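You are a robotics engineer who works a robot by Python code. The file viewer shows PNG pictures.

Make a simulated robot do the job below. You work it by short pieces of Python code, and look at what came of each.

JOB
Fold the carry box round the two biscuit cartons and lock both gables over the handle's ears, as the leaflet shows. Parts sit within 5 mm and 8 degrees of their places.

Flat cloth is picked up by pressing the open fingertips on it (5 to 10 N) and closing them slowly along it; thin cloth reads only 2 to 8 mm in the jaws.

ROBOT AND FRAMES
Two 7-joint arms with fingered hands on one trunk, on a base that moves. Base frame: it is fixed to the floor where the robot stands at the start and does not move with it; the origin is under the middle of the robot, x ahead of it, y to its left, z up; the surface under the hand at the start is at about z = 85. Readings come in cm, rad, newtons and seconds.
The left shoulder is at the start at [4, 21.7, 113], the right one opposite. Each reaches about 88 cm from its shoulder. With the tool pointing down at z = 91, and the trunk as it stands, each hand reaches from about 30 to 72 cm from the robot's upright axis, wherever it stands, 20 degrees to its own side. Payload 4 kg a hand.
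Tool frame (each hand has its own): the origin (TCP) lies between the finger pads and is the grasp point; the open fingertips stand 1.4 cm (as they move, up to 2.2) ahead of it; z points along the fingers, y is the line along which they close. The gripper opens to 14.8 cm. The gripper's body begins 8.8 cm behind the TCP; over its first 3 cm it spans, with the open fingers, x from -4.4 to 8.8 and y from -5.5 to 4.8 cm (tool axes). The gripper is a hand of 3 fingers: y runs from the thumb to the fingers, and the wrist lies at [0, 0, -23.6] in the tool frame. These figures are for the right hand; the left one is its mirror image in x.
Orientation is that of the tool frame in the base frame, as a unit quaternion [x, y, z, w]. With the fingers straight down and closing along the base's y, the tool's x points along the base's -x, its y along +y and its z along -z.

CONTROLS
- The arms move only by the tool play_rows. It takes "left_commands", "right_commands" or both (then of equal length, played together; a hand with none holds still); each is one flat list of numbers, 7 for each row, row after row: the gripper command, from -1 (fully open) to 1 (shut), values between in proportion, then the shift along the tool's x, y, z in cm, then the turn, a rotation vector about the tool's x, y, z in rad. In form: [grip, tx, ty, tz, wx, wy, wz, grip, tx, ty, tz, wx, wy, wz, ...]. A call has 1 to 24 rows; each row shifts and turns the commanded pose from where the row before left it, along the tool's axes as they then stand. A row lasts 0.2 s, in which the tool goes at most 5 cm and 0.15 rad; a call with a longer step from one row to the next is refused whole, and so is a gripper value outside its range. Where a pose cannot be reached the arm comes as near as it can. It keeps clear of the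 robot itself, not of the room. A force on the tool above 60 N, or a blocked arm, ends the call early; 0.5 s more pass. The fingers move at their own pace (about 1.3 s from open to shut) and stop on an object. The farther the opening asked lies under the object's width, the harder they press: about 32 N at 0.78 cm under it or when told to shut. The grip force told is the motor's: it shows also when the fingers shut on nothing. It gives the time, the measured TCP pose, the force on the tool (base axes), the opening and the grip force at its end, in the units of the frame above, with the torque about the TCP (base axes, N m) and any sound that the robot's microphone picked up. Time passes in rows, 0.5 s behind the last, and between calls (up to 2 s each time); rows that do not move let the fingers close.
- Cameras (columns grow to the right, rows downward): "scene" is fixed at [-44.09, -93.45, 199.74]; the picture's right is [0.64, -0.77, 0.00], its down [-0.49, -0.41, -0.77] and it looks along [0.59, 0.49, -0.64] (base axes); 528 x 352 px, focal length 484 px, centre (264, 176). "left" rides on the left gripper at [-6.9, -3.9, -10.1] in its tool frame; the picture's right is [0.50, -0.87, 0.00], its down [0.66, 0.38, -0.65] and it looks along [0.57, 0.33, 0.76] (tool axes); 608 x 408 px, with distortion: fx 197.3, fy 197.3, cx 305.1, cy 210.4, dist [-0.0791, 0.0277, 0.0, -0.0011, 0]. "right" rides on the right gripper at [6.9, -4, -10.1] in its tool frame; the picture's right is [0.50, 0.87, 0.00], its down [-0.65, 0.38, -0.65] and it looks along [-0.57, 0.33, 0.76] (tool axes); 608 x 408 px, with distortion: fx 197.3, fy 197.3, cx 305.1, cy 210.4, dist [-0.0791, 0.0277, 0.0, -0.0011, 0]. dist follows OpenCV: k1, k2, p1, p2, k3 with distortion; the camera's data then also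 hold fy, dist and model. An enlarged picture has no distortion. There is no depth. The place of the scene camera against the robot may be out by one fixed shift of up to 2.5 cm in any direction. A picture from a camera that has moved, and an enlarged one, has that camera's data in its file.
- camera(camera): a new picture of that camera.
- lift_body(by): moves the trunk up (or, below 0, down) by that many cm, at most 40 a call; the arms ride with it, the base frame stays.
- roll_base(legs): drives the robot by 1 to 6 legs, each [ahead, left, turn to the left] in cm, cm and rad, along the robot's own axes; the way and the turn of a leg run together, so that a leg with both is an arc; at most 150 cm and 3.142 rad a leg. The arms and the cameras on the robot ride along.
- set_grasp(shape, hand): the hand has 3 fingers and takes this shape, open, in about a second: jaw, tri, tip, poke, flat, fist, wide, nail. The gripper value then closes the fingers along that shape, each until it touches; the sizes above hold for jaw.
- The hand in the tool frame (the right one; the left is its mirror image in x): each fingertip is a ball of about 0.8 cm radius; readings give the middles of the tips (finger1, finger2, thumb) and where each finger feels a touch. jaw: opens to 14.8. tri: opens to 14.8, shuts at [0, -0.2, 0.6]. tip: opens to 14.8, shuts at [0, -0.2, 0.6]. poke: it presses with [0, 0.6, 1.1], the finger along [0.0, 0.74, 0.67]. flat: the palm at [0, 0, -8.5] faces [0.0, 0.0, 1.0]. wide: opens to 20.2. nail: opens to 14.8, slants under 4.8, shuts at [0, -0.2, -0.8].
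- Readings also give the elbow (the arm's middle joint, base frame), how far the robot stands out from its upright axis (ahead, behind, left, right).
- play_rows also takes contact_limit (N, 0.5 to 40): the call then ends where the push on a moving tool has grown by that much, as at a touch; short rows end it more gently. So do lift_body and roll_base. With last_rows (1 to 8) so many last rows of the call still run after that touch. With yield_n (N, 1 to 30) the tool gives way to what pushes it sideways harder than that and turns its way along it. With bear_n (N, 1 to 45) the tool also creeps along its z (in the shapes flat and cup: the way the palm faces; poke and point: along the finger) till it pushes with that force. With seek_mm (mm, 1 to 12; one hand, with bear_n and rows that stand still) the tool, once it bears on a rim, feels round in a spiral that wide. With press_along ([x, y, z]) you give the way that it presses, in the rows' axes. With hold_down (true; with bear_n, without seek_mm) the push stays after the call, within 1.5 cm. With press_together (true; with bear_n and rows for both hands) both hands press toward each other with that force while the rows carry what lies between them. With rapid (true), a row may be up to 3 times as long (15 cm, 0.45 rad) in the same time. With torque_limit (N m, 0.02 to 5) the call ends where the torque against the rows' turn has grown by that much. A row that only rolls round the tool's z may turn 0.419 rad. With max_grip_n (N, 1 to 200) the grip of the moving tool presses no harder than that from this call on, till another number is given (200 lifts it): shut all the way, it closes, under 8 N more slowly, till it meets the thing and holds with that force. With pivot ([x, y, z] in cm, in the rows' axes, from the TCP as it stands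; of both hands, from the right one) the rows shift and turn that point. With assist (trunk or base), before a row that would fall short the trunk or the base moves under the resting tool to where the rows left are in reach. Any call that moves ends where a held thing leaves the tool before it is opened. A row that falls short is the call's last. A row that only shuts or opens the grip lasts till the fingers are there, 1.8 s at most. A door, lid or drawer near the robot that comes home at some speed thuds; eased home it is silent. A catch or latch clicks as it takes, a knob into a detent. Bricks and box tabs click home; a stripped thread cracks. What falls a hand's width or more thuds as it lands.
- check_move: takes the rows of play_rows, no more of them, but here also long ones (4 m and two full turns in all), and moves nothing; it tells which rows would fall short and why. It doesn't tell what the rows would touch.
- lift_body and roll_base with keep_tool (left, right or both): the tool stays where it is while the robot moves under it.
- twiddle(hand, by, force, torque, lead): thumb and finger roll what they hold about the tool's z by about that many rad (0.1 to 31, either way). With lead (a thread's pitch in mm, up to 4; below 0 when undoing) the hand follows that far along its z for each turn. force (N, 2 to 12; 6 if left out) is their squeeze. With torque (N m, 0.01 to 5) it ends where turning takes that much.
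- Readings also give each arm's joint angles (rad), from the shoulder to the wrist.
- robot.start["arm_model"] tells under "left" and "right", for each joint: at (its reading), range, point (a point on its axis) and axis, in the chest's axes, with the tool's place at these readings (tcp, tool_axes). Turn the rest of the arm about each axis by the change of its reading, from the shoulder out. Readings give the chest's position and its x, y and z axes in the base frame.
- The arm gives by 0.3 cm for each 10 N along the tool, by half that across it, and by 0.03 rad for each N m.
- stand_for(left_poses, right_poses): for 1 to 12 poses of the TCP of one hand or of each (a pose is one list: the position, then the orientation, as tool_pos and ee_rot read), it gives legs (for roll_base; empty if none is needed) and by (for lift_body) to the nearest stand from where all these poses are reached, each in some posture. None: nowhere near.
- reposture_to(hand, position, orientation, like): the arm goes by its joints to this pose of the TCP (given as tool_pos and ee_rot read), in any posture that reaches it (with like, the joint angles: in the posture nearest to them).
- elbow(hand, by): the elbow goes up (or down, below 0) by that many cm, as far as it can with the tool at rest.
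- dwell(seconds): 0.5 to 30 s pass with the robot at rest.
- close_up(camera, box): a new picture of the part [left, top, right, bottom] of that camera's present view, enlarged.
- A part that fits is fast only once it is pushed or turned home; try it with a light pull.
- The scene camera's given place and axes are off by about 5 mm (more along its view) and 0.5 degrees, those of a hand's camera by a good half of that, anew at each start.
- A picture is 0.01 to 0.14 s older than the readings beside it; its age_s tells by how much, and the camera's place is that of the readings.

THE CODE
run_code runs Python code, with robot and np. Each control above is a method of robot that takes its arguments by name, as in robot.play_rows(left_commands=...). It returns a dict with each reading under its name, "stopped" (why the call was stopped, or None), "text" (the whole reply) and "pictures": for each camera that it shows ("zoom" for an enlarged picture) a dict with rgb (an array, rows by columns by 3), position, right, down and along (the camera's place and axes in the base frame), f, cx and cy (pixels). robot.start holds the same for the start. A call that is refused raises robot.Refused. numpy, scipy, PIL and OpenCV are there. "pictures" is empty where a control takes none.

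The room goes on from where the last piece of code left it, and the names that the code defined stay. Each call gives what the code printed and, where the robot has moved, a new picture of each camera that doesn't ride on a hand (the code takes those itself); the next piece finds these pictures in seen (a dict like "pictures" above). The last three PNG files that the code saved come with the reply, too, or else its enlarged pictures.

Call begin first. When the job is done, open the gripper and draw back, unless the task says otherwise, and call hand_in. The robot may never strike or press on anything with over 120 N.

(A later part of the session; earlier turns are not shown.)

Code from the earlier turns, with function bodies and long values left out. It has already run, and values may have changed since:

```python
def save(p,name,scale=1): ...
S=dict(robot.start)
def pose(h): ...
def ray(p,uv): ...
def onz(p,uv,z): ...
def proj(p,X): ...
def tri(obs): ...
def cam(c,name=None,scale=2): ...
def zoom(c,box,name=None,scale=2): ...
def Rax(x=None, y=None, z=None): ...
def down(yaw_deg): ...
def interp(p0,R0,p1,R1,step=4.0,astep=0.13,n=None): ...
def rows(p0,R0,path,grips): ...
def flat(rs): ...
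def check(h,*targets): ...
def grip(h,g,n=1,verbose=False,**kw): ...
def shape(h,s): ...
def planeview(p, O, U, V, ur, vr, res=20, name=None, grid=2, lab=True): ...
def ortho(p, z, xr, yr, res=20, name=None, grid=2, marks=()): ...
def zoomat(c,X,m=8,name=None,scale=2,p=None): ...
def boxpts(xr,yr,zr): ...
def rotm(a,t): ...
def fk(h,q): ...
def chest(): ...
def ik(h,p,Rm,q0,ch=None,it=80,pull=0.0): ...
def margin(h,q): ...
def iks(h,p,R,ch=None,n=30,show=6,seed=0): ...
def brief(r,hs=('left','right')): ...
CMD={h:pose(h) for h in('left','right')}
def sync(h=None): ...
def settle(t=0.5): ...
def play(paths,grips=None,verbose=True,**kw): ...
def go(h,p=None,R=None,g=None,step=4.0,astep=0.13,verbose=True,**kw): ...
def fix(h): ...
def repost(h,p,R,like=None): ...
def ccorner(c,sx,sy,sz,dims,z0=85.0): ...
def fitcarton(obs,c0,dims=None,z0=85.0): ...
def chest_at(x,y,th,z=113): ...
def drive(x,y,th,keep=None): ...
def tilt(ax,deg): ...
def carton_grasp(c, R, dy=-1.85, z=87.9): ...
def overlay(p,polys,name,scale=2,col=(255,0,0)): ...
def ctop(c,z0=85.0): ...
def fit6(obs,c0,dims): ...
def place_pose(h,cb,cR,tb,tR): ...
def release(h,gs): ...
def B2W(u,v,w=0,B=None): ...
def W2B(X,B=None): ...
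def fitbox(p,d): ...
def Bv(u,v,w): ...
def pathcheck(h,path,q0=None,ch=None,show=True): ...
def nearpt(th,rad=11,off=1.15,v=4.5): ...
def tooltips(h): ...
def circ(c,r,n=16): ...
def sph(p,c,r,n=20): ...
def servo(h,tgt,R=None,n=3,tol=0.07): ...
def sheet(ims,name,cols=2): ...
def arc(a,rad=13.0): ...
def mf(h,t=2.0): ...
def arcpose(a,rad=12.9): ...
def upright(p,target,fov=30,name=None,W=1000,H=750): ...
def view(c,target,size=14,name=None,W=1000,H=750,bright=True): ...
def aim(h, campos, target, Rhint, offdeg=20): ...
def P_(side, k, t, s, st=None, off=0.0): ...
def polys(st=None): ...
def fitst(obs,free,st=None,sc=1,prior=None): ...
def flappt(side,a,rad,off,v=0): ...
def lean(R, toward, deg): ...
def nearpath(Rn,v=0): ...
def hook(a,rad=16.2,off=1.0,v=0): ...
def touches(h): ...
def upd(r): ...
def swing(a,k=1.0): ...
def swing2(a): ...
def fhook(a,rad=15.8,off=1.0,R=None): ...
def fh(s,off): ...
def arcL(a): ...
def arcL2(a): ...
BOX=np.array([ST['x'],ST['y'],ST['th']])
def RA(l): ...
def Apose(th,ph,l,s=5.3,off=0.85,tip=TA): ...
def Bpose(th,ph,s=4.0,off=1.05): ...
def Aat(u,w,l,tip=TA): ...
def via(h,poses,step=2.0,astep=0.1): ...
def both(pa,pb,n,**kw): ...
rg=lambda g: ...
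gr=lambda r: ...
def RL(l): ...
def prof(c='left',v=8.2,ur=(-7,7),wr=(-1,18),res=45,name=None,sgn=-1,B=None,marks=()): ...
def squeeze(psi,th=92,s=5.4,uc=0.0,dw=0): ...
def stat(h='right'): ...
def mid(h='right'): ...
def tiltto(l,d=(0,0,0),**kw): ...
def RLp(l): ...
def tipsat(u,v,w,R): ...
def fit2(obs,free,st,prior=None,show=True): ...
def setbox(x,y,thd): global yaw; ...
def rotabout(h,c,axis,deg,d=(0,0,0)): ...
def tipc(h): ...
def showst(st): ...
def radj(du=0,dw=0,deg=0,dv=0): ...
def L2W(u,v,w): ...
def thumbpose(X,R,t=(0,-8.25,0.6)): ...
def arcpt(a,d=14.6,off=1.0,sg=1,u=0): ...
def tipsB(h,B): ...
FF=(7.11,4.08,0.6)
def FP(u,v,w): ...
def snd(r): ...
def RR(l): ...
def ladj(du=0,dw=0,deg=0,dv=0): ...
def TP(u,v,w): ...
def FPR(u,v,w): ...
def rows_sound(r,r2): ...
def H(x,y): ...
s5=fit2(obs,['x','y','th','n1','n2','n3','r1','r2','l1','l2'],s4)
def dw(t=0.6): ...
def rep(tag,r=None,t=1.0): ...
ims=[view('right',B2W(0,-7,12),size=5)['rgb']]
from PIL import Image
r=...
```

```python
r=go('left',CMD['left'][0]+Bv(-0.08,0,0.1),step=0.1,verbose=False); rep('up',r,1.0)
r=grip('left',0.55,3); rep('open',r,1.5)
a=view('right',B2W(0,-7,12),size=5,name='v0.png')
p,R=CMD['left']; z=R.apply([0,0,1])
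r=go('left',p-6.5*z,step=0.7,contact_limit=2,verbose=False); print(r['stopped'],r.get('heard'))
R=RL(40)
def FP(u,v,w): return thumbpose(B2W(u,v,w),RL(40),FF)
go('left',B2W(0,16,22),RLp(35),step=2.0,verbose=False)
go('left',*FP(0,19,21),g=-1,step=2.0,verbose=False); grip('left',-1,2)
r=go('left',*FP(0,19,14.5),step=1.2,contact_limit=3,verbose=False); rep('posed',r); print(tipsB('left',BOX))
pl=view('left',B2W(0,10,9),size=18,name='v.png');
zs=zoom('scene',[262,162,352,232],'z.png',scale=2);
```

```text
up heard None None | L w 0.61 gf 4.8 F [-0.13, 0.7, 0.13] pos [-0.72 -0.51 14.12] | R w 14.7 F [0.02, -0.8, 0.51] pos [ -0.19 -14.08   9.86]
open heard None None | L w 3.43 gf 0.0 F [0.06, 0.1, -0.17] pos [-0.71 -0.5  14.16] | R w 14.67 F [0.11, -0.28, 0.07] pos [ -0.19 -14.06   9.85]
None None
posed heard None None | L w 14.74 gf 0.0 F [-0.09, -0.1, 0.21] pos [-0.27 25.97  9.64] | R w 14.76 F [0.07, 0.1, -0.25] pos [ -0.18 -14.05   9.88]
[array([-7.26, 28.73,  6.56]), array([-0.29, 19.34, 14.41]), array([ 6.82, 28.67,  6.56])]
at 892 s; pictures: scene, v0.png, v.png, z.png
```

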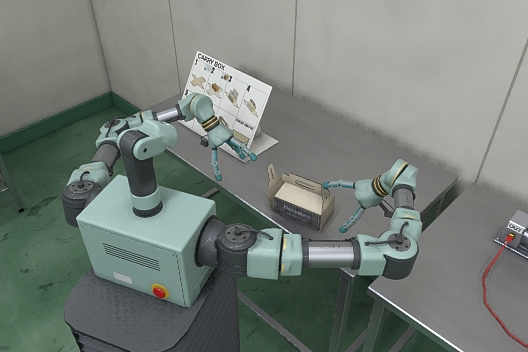

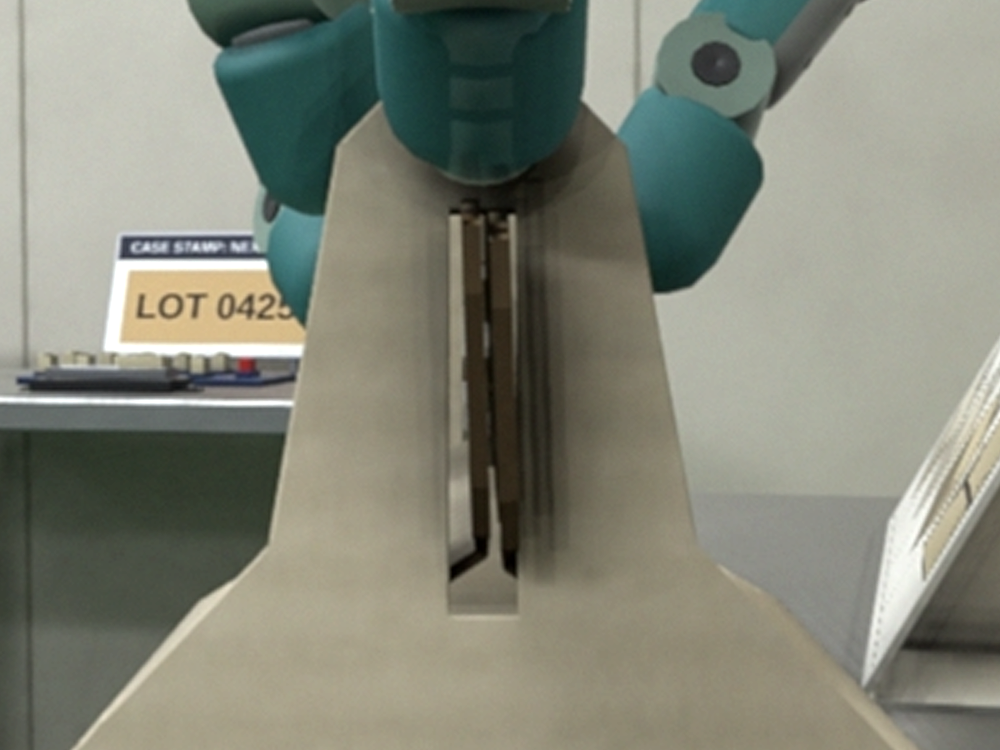

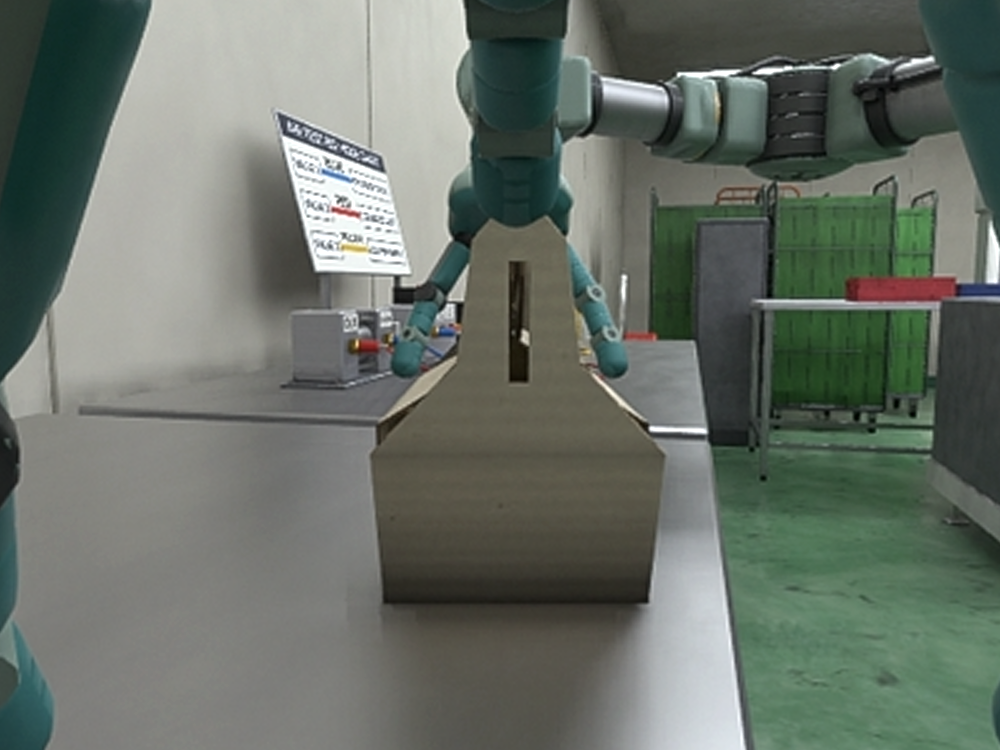

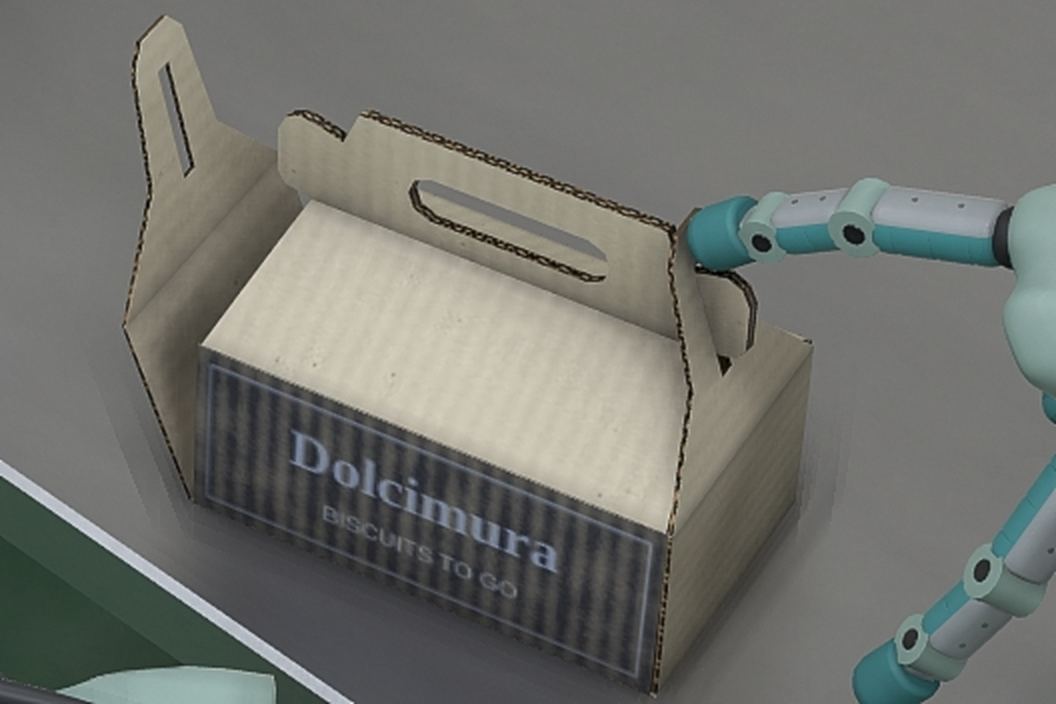

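```python
obs=[(pl,('l',1,5.22,0),(384,602)),(pl,('l',1,-5.22,0),(648,602)),(pl,('l',2,5.22,0),(371,455)),(pl,('l',2,-5.22,0),(665,455)),(pl,('l',2,0,2.72),(519,382)),(pl,('l',2,0,6.9),(519,261)),(pl,('l',2,0.81,8.4),(490,220)),(pl,('l',2,-0.81,8.4),(547,216))]
s2=fit2(obs,['x','y','th','l1','l2'],dict(s5,x=53.2,y=-29.2),prior=dict(th=(np.radians(7.85),0.01)))
print([W2B(P_('l',2,0,s,s2)).round(2) for s in (0,2.72,6.9,8.4)])
path=[FP(0,18,14.0),FP(0,16.5,13.6),FP(0,15.5,13.5)]+[FP(u,v-0.3,w) for u,v,w in [arcpt(a,d=14.7,off=1.1,u=0.0) for a in np.arange(70,87,2.0)]]
r=play({'left':path},verbose=False,contact_limit=3); print(r['stopped']); rep('near',r); print(tipsB('left',BOX))
view('left',B2W(-0.3,9,11.5),size=7,name='v.png');
```

```text
{'x': 52.81, 'y': -29.18, 'th': np.float64(7.77), 'l1': 66.73, 'l2': 2.88} rms 2.01 [-1. -2.  1. -1. -3. -2.  3. -1. -1.  2. -0.  3.  2. -4. -1.  0. -0.]
[array([-0.61, 11.26,  6.4 ]), array([-0.61, 12.2 ,  8.95]), array([-0.61, 13.66, 12.87]), array([-0.61, 14.18, 14.27])]
None
near heard None None | L w 14.74 gf 0.0 F [0.27, 0.11, 0.02] pos [-0.19 17.2   9.84] | R w 14.76 F [0.16, 0.07, -0.05] pos [ -0.18 -14.05   9.88]
[array([-7.19, 19.95,  6.76]), array([-0.21, 10.57, 14.62]), array([ 6.89, 19.89,  6.74])]
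at 897 s; pictures: scene, v.png
```

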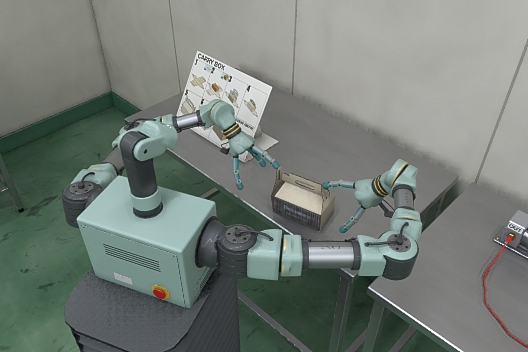

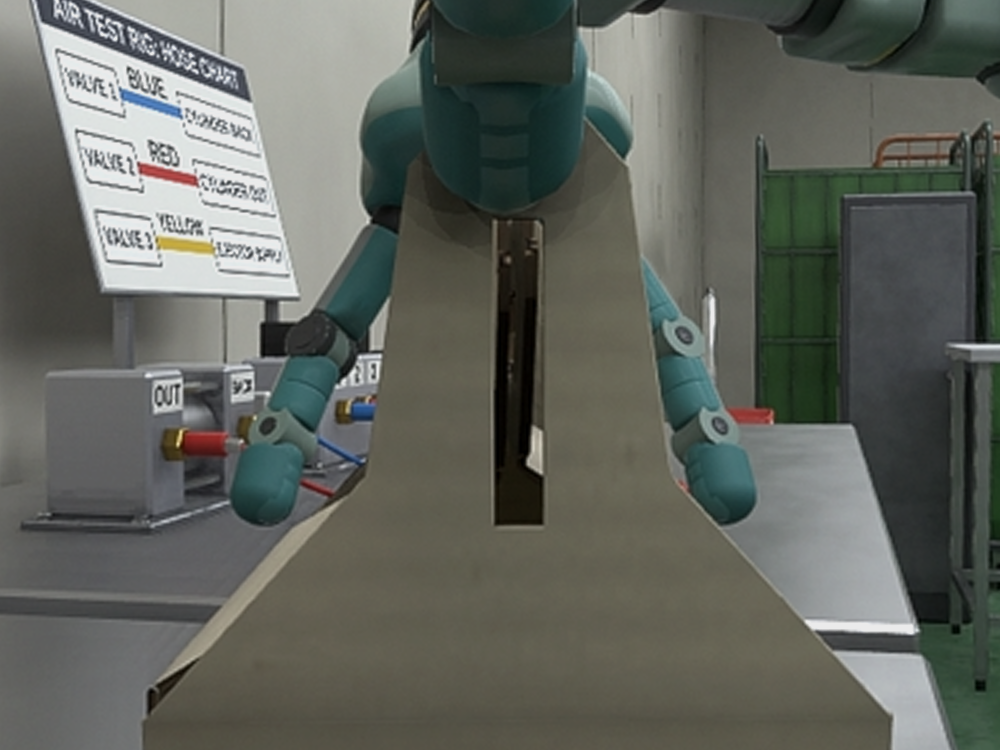

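```python
print(W2B(CMD['left'][0]+CMD['left'][1].apply(FF)))
for v,w in [(9.8,14.75),(9.2,14.8),(8.6,14.85),(8.1,14.85)]:
    r=go('left',*FP(-0.25,v,w),step=0.2,verbose=False,contact_limit=2); rep(str(v),r,0.6); print('   ',r['stopped'],tipsB('left',BOX)[1])
    if r['stopped'] or np.linalg.norm(S['left_mean force'])>1.5: break
view('left',B2W(-0.4,8,11.5),size=7,name='v.png');
zs=zoom('scene',[262,162,352,232],'z.png',scale=2);
```

```text
[-0.   10.4  14.59]
9.8 heard None None | L w 14.74 gf 0.1 F [0.28, -0.21, 0.16] pos [-0.39 16.69  9.9 ] | R w 14.76 F [-0.28, -0.16, 0.23] pos [ -0.18 -14.05   9.88]
    None [-0.41 10.06 14.67]
9.2 heard None None | L w 14.74 gf 0.0 F [0.02, 0.24, 0.25] pos [-0.4  15.96 10.02] | R w 14.76 F [0.21, -0.34, -0.37] pos [ -0.18 -14.05   9.89]
    None [-0.42  9.33 14.79]
8.6 heard None None | L w 14.74 gf 0.0 F [-0.23, 0.32, -0.17] pos [-0.39 15.53  9.99] | R w 14.76 F [-0.06, -0.26, 0.5] pos [ -0.18 -14.05   9.89]
    None [-0.41  8.9  14.76]
8.1 heard None None | L w 14.71 gf 0.0 F [-0.13, 0.33, 0.16] pos [-0.46 15.07  9.88] | R w 14.76 F [0.21, -0.42, 0.12] pos [ -0.18 -14.05   9.89]
    None [-0.48  8.5  14.75]
at 904 s; pictures: scene, v.png, z.png
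```

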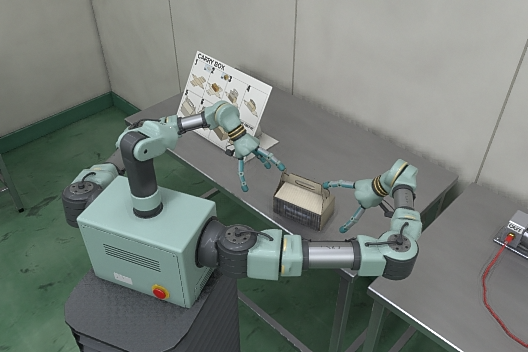

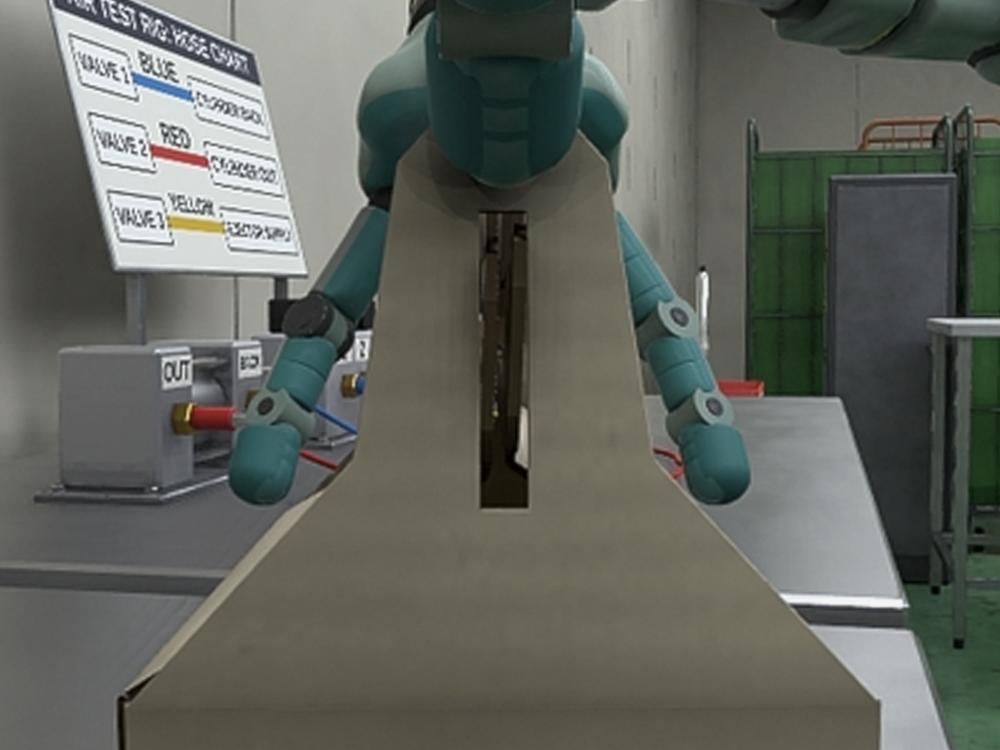

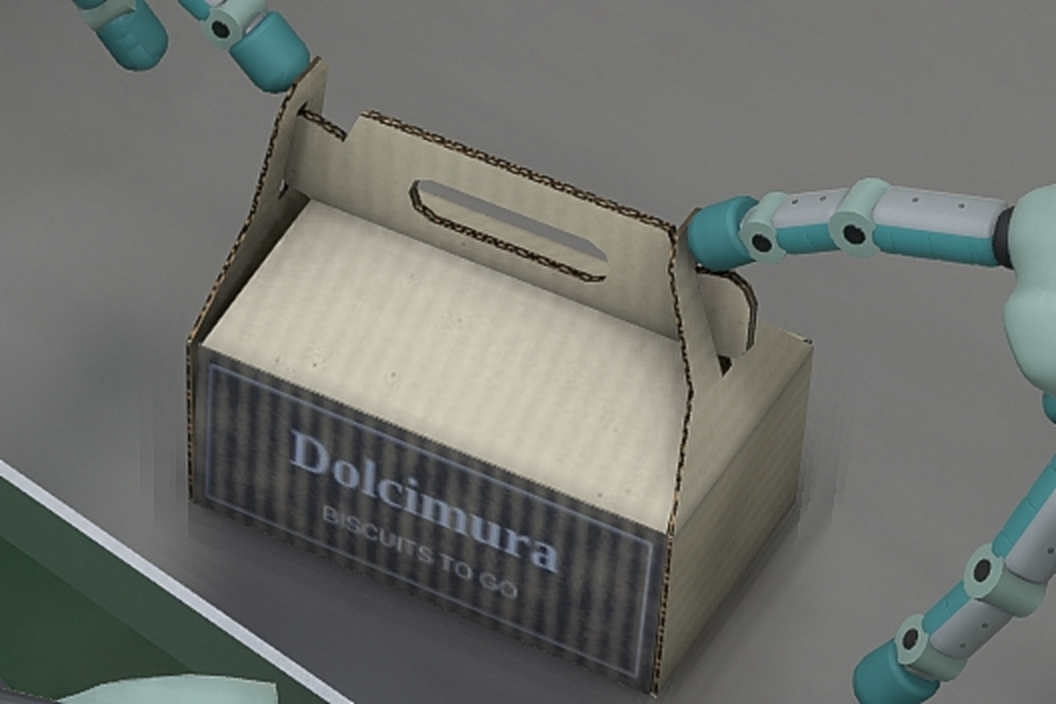

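```python
for v,w in [(7.7,14.85),(7.3,14.8),(7.0,14.7),(6.8,14.65),(6.6,14.6),(6.4,14.55),(6.25,14.5),(6.1,14.5)]:
    r=go('left',*FP(-0.25,v,w),step=0.15,verbose=False,contact_limit=2.5); rep(str(v),r,0.7); print('   ',r['stopped'],tipsB('left',BOX)[1])
    if r['stopped'] or np.linalg.norm(S['left_mean force'])>1.5: break
view('left',B2W(-0.4,7,11.5),size=7,name='v.png');
view('right',B2W(0,-7,11.5),size=7,name='v2.png');
zs=zoom('scene',[262,162,352,232],'z.png',scale=2);
```

```text
7.7 heard None None | L w 14.73 gf 0.0 F [-0.37, 0.11, 0.12] pos [-0.39 14.62  9.93] | R w 14.76 F [0.14, 0.06, 0.15] pos [ -0.18 -14.05   9.89]
    None [-0.41  8.02 14.76]
7.3 heard None None | L w 14.68 gf 0.0 F [0.26, 0.0, -0.09] pos [-0.3  14.11  9.81] | R w 14.76 F [-0.04, -0.18, -0.13] pos [ -0.18 -14.05   9.89]
    None [-0.31  7.5  14.63]
7.0 heard None None | L w 14.67 gf 0.1 F [-0.21, 0.49, 0.27] pos [-0.37 13.83  9.94] | R w 14.76 F [0.0, -0.4, 0.1] pos [ -0.18 -14.06   9.89]
    None [-0.4   7.23 14.77]
6.8 heard None click | L w 14.68 gf 0.0 F [0.01, 0.04, -0.09] pos [-0.44 13.65  9.73] | R w 14.76 F [-0.02, 0.04, -0.08] pos [ -0.18 -14.06   9.89]
    None [-0.43  7.1  14.46]
6.6 heard click click, click | L w 14.72 gf 0.0 F [-0.11, -0.09, -0.01] pos [-0.27 13.52  9.77] | R w 14.76 F [0.32, -0.28, 0.16] pos [ -0.18 -14.05   9.89]
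    None [-0.21  6.83 14.66]
6.4 heard None None | L w 14.72 gf 0.0 F [-0.28, 2.38, 0.63] pos [-0.38 13.42  9.82] | R w 14.72 F [0.14, -1.31, 0.13] pos [ -0.25 -14.07   9.89]
    None [-0.39  6.82 14.66]
at 915 s; pictures: scene, v.png, v2.png, z.png
```

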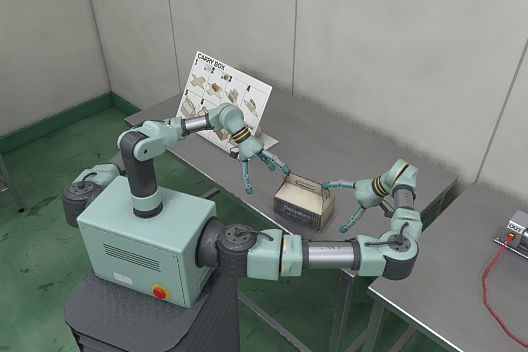

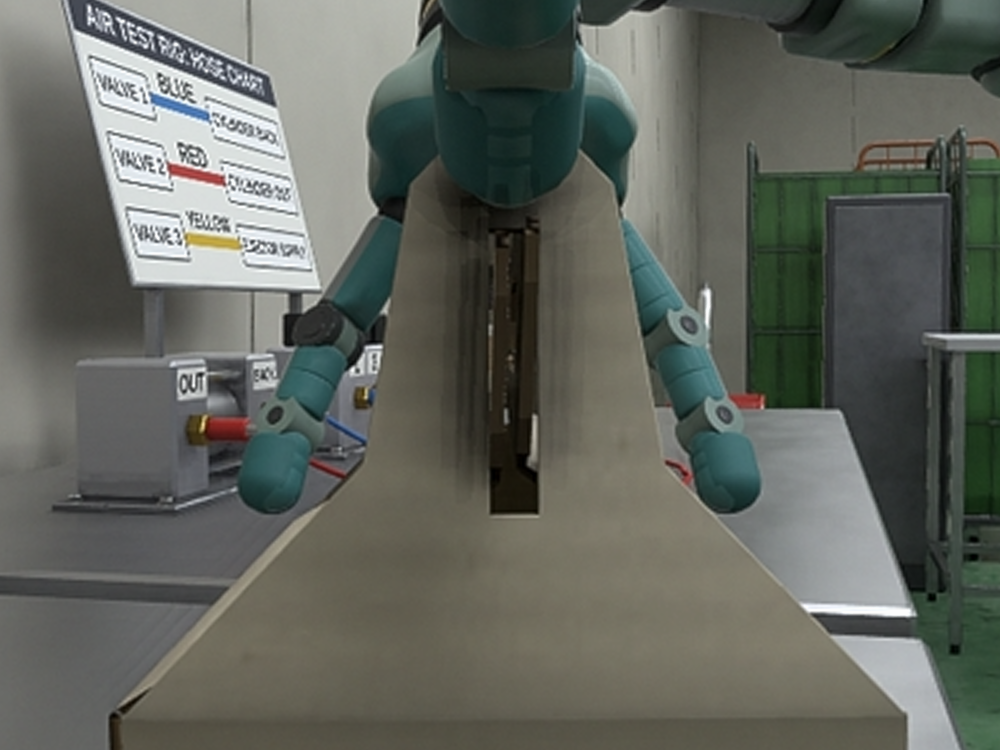

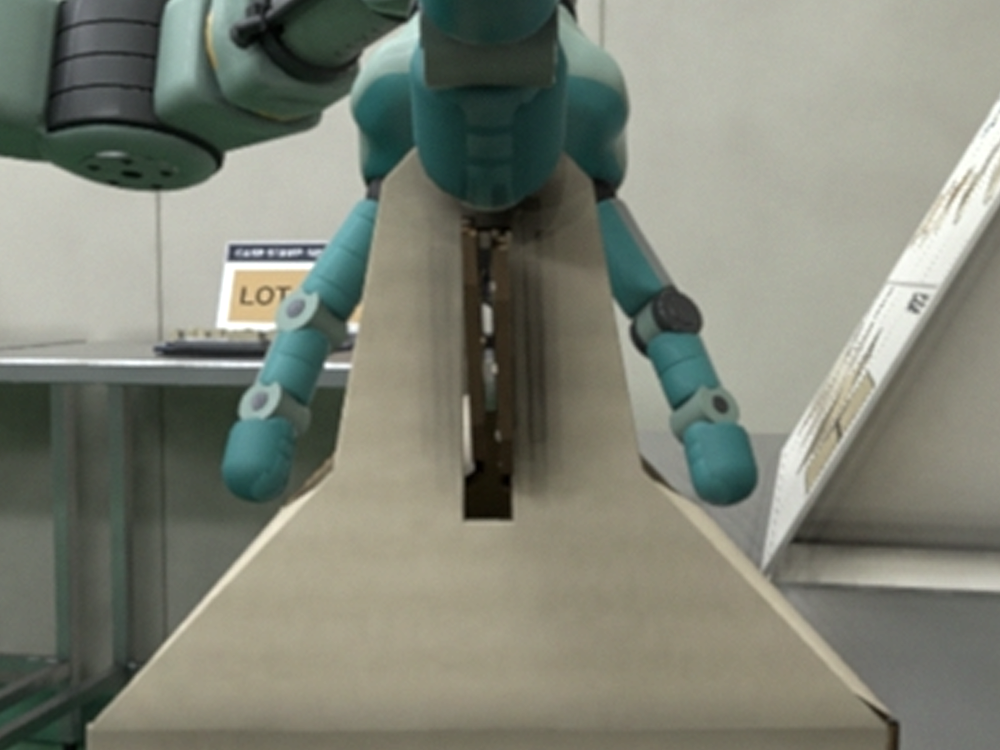

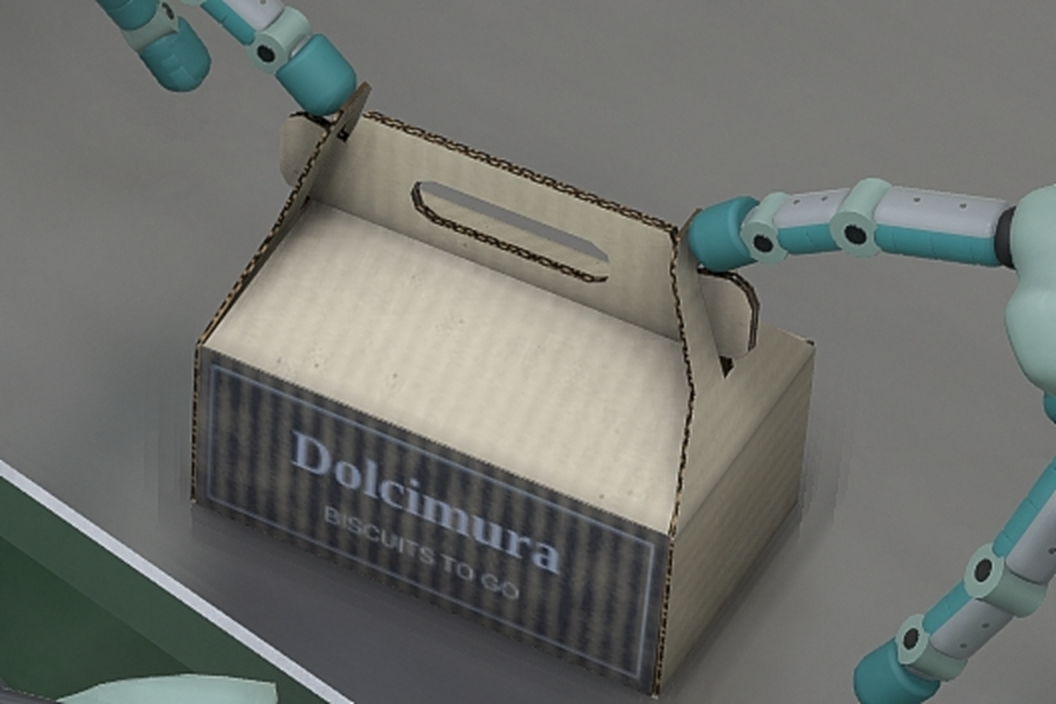

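```python
for i in range(3):
    pL,RLc=CMD['left']; pR,RRc=CMD['right']
    r=play({'left':[(pL+Bv(0,-0.1,-0.03),RLc)],'right':[(pR+Bv(0,0.1,-0.03),RRc)]},verbose=False); rep('seat',r,1.2)
    print('   ',tipsB('left',BOX)[1],tipsB('right',BOX)[1])
    if max(np.linalg.norm(S['left_mean force']),np.linalg.norm(S['right_mean force']))>4: break
view('left',B2W(-0.4,7,11.5),size=7,name='v.png');
view('right',B2W(0,-7,11.5),size=7,name='v2.png');
zs=zoom('scene',[262,162,352,232],'z.png',scale=2);
```

```text
seat heard None None | L w 14.71 gf 0.0 F [0.03, 2.73, 0.31] pos [-0.28 13.15  9.64] | R w 14.76 F [0.59, -2.3, 0.46] pos [ -0.22 -13.94   9.81]
    [-0.25  6.54 14.47] [-0.3  -7.15 14.6 ]
seat heard None None | L w 14.7 gf 0.0 F [-0.06, 2.42, 0.1] pos [-0.38 13.11  9.71] | R w 14.75 F [0.78, -2.59, -0.07] pos [ -0.17 -13.95   9.87]
    [-0.38  6.49 14.53] [-0.26 -7.16 14.67]
seat heard None None | L w 14.71 gf 0.0 F [-0.35, 2.33, 0.13] pos [-0.38 13.03  9.61] | R w 14.75 F [0.43, -2.29, 0.44] pos [ -0.26 -13.75   9.73]
    [-0.31  6.33 14.53] [-0.35 -6.98 14.54]
at 920 s; pictures: scene, v.png, v2.png, z.png
```

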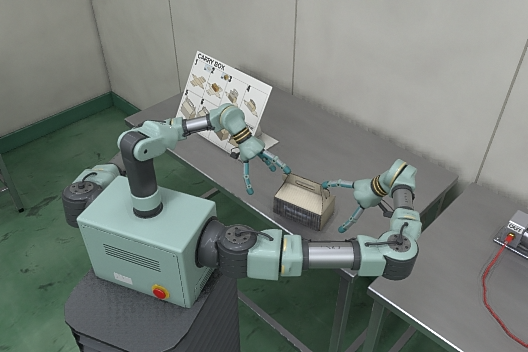

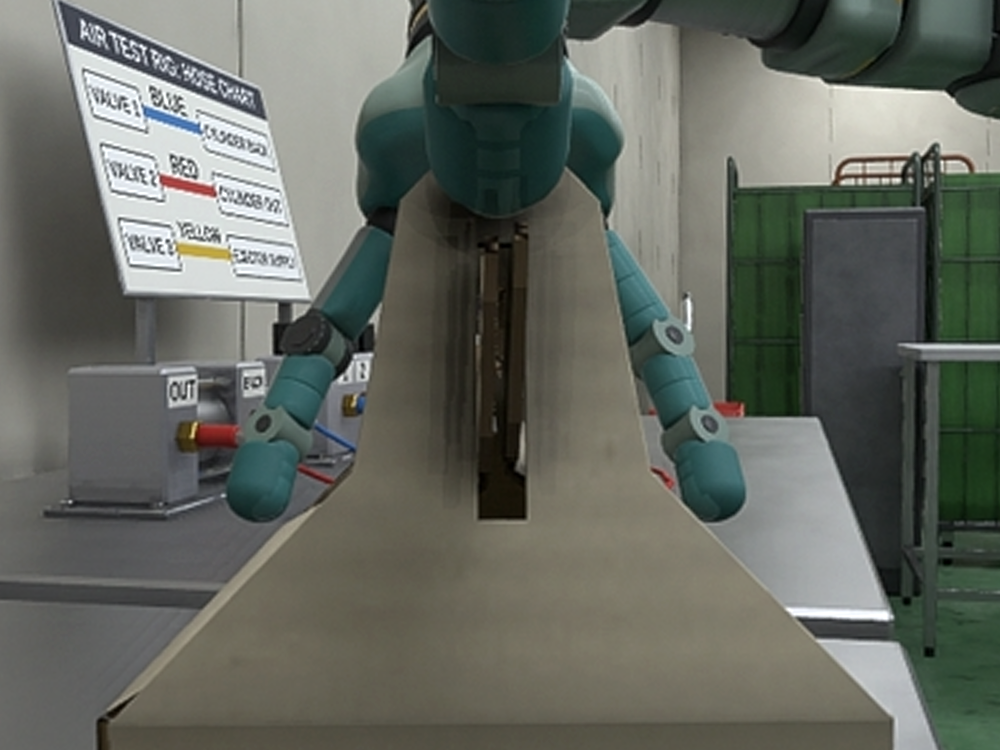

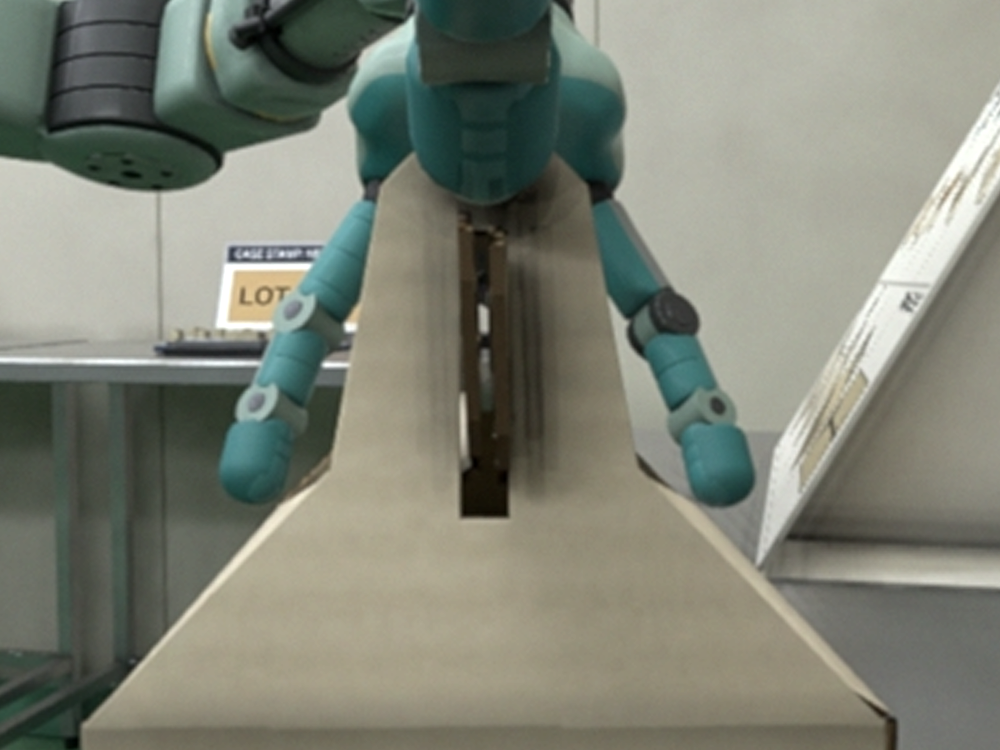

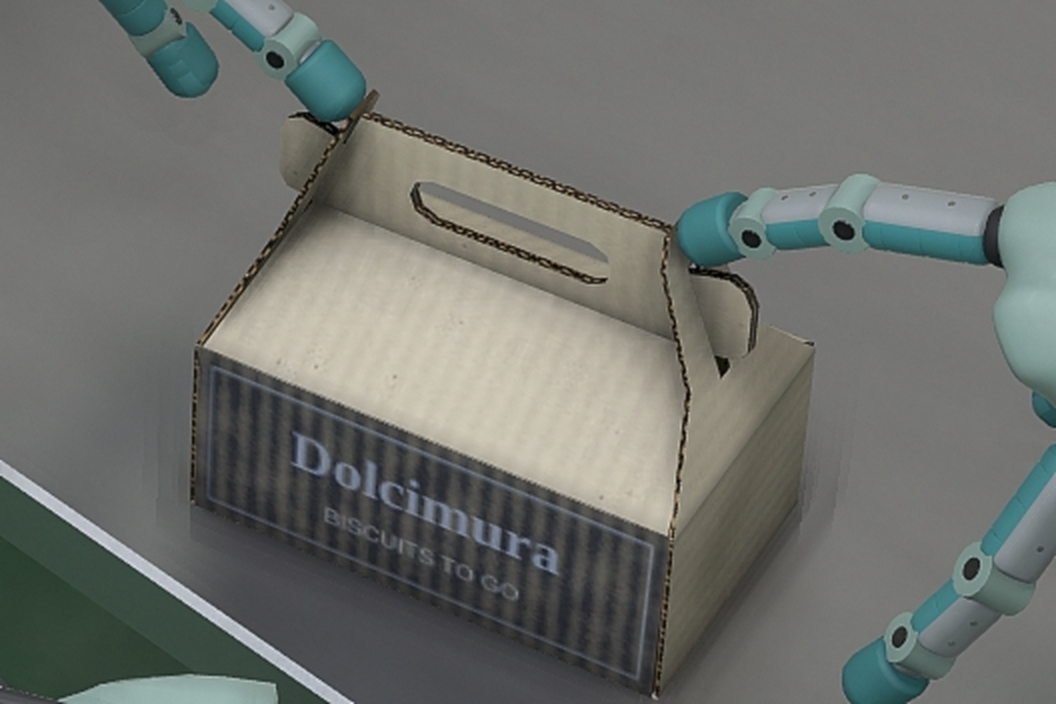

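```python
for d in (0.3,0.5,1.0):
    pL,RLc=CMD['left']; pR,RRc=CMD['right']
    n=3
    r=play({'left':[(pL+Bv(0,d,0.4*d)*(k+1)/n,RLc) for k in range(n)],'right':[(pR+Bv(0,-d,0.4*d)*(k+1)/n,RRc) for k in range(n)]},verbose=False); rep('back',r,1.5)
rep('wait',None,5)
view('left',B2W(-0.4,7,11.5),size=7,name='v.png');
view('right',B2W(0,-7,11.5),size=7,name='v2.png');
zs=zoom('scene',[262,162,352,232],'z.png',scale=2);
```

```text
back heard None None | L w 14.71 gf 0.0 F [0.07, -0.15, 0.35] pos [-0.38 13.21  9.62] | R w 14.7 F [-0.05, 0.16, 0.03] pos [ -0.22 -14.03   9.82]
back heard None None | L w 14.71 gf 0.2 F [0.03, -0.02, 0.03] pos [-0.26 13.79  9.9 ] | R w 14.7 F [0.0, 0.07, -0.12] pos [ -0.22 -14.52   9.88]
back heard None None | L w 14.71 gf 0.0 F [0.19, -0.28, 0.21] pos [-0.36 14.78 10.15] | R w 14.7 F [0.08, -0.04, -0.14] pos [ -0.19 -15.5   10.5 ]
wait heard None None | L w 14.71 gf 0.1 F [0.0, 0.01, 0.02] pos [-0.36 14.78 10.15] | R w 14.7 F [0.08, -0.15, -0.09] pos [ -0.19 -15.5   10.5 ]
at 933 s; pictures: scene, v.png, v2.png, z.png
```

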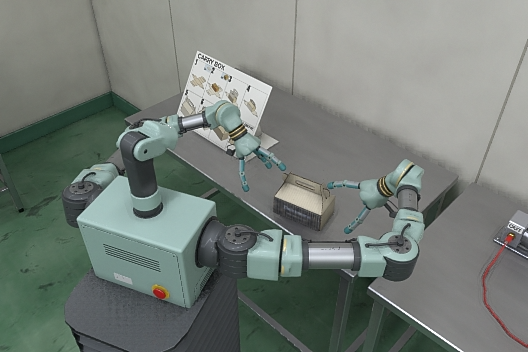

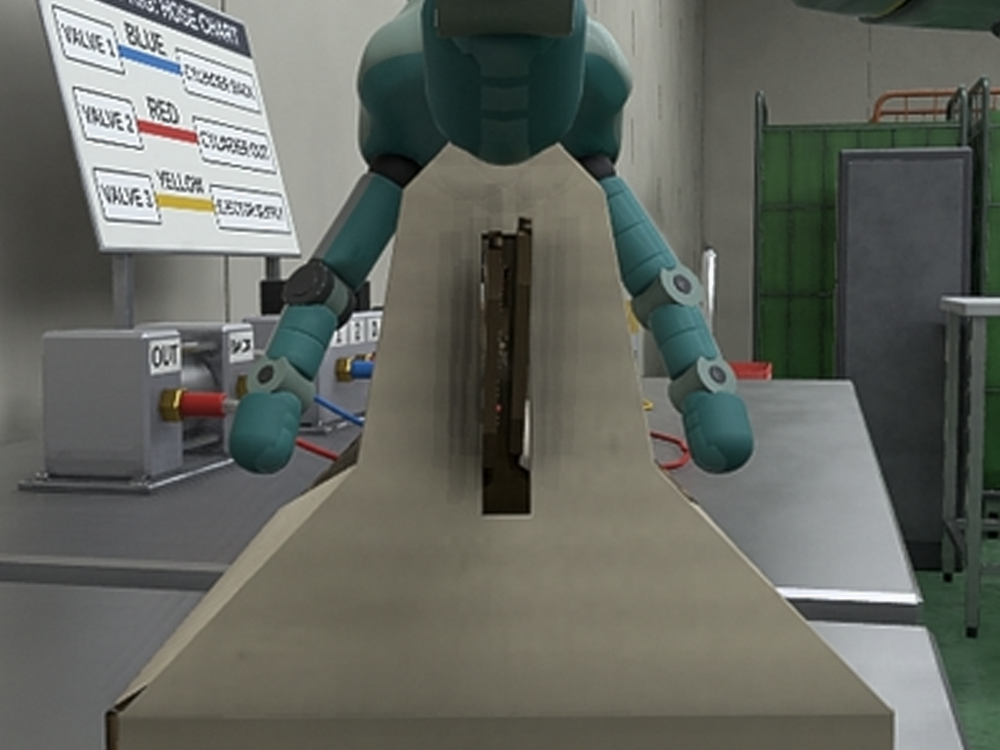

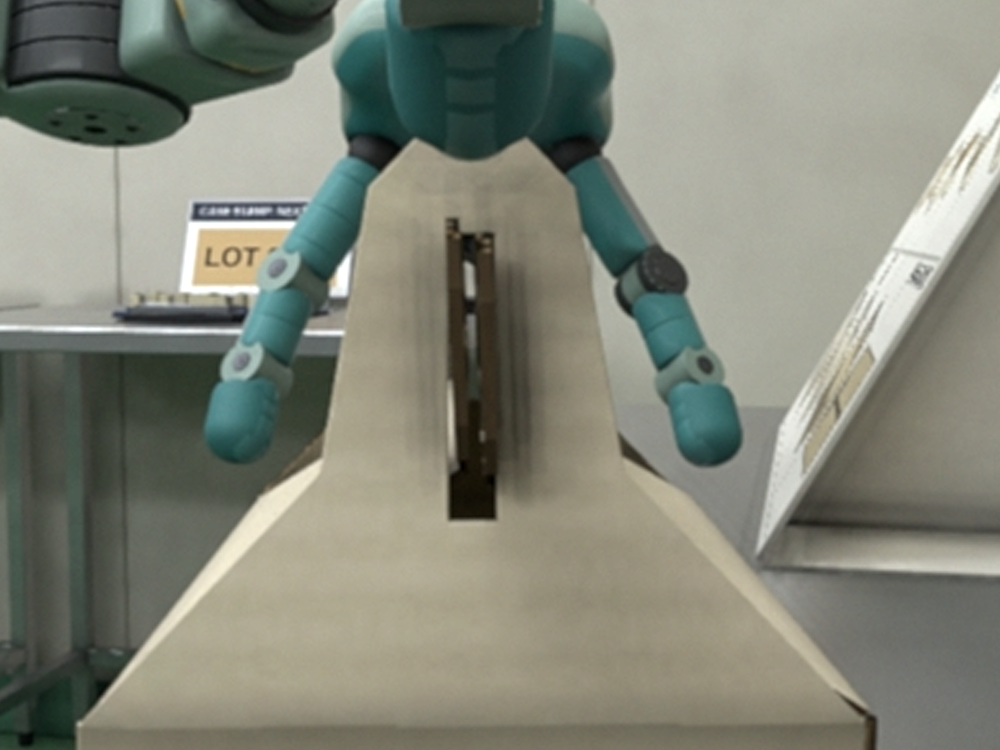

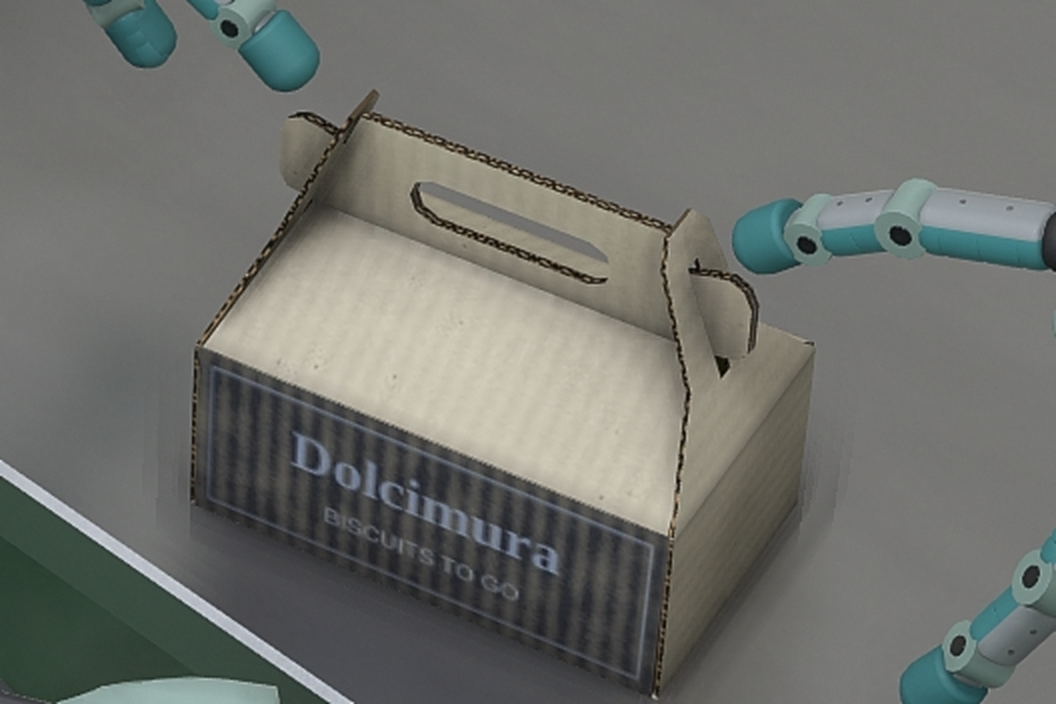

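```python
z0=zoom('scene',[268,166,344,226])['rgb']
pL,RLc=CMD['left']; pR,RRc=CMD['right']
n=8
r=play({'left':[(pL+Bv(0,8,7)*(k+1)/n,RLc) for k in range(n)],'right':[(pR+Bv(0,-8,7)*(k+1)/n,RRc) for k in range(n)]},verbose=False); rep('clear',r,1.0)
rep('wait',None,30)
zs=zoom('scene',[268,166,344,226],'z.png',scale=2)
import cv2
a=cv2.cvtColor(np.asarray(z0).astype('uint8'),cv2.COLOR_RGB2GRAY).astype(np.float32); b=cv2.cvtColor(np.asarray(zs['rgb']).astype('uint8'),cv2.COLOR_RGB2GRAY).astype(np.float32)
Image.fromarray(np.clip(128+2*(b-a),0,255).astype('uint8')).resize((1056,704)).save('d.png')
ims=[view('left',B2W(-0.4,7,8),size=17)['rgb'][:,200:800],view('right',B2W(0,-7,8),size=17)['rgb'][:,200:800]]
Image.fromarray(np.hstack(ims).astype('uint8')).save('e.png')
```

```text
clear heard None None | L w 14.71 gf 0.1 F [-0.13, 0.02, -0.19] pos [-0.39 22.92 17.19] | R w 14.7 F [0.06, -0.18, 0.15] pos [ -0.16 -23.65  17.46]
wait heard None None | L w 14.71 gf 0.0 F [-0.04, 0.0, 0.0] pos [-0.39 22.92 17.19] | R w 14.7 F [0.0, 0.02, 0.0] pos [ -0.16 -23.65  17.46]
at 966 s; pictures: scene, z.png, d.png, e.png
```

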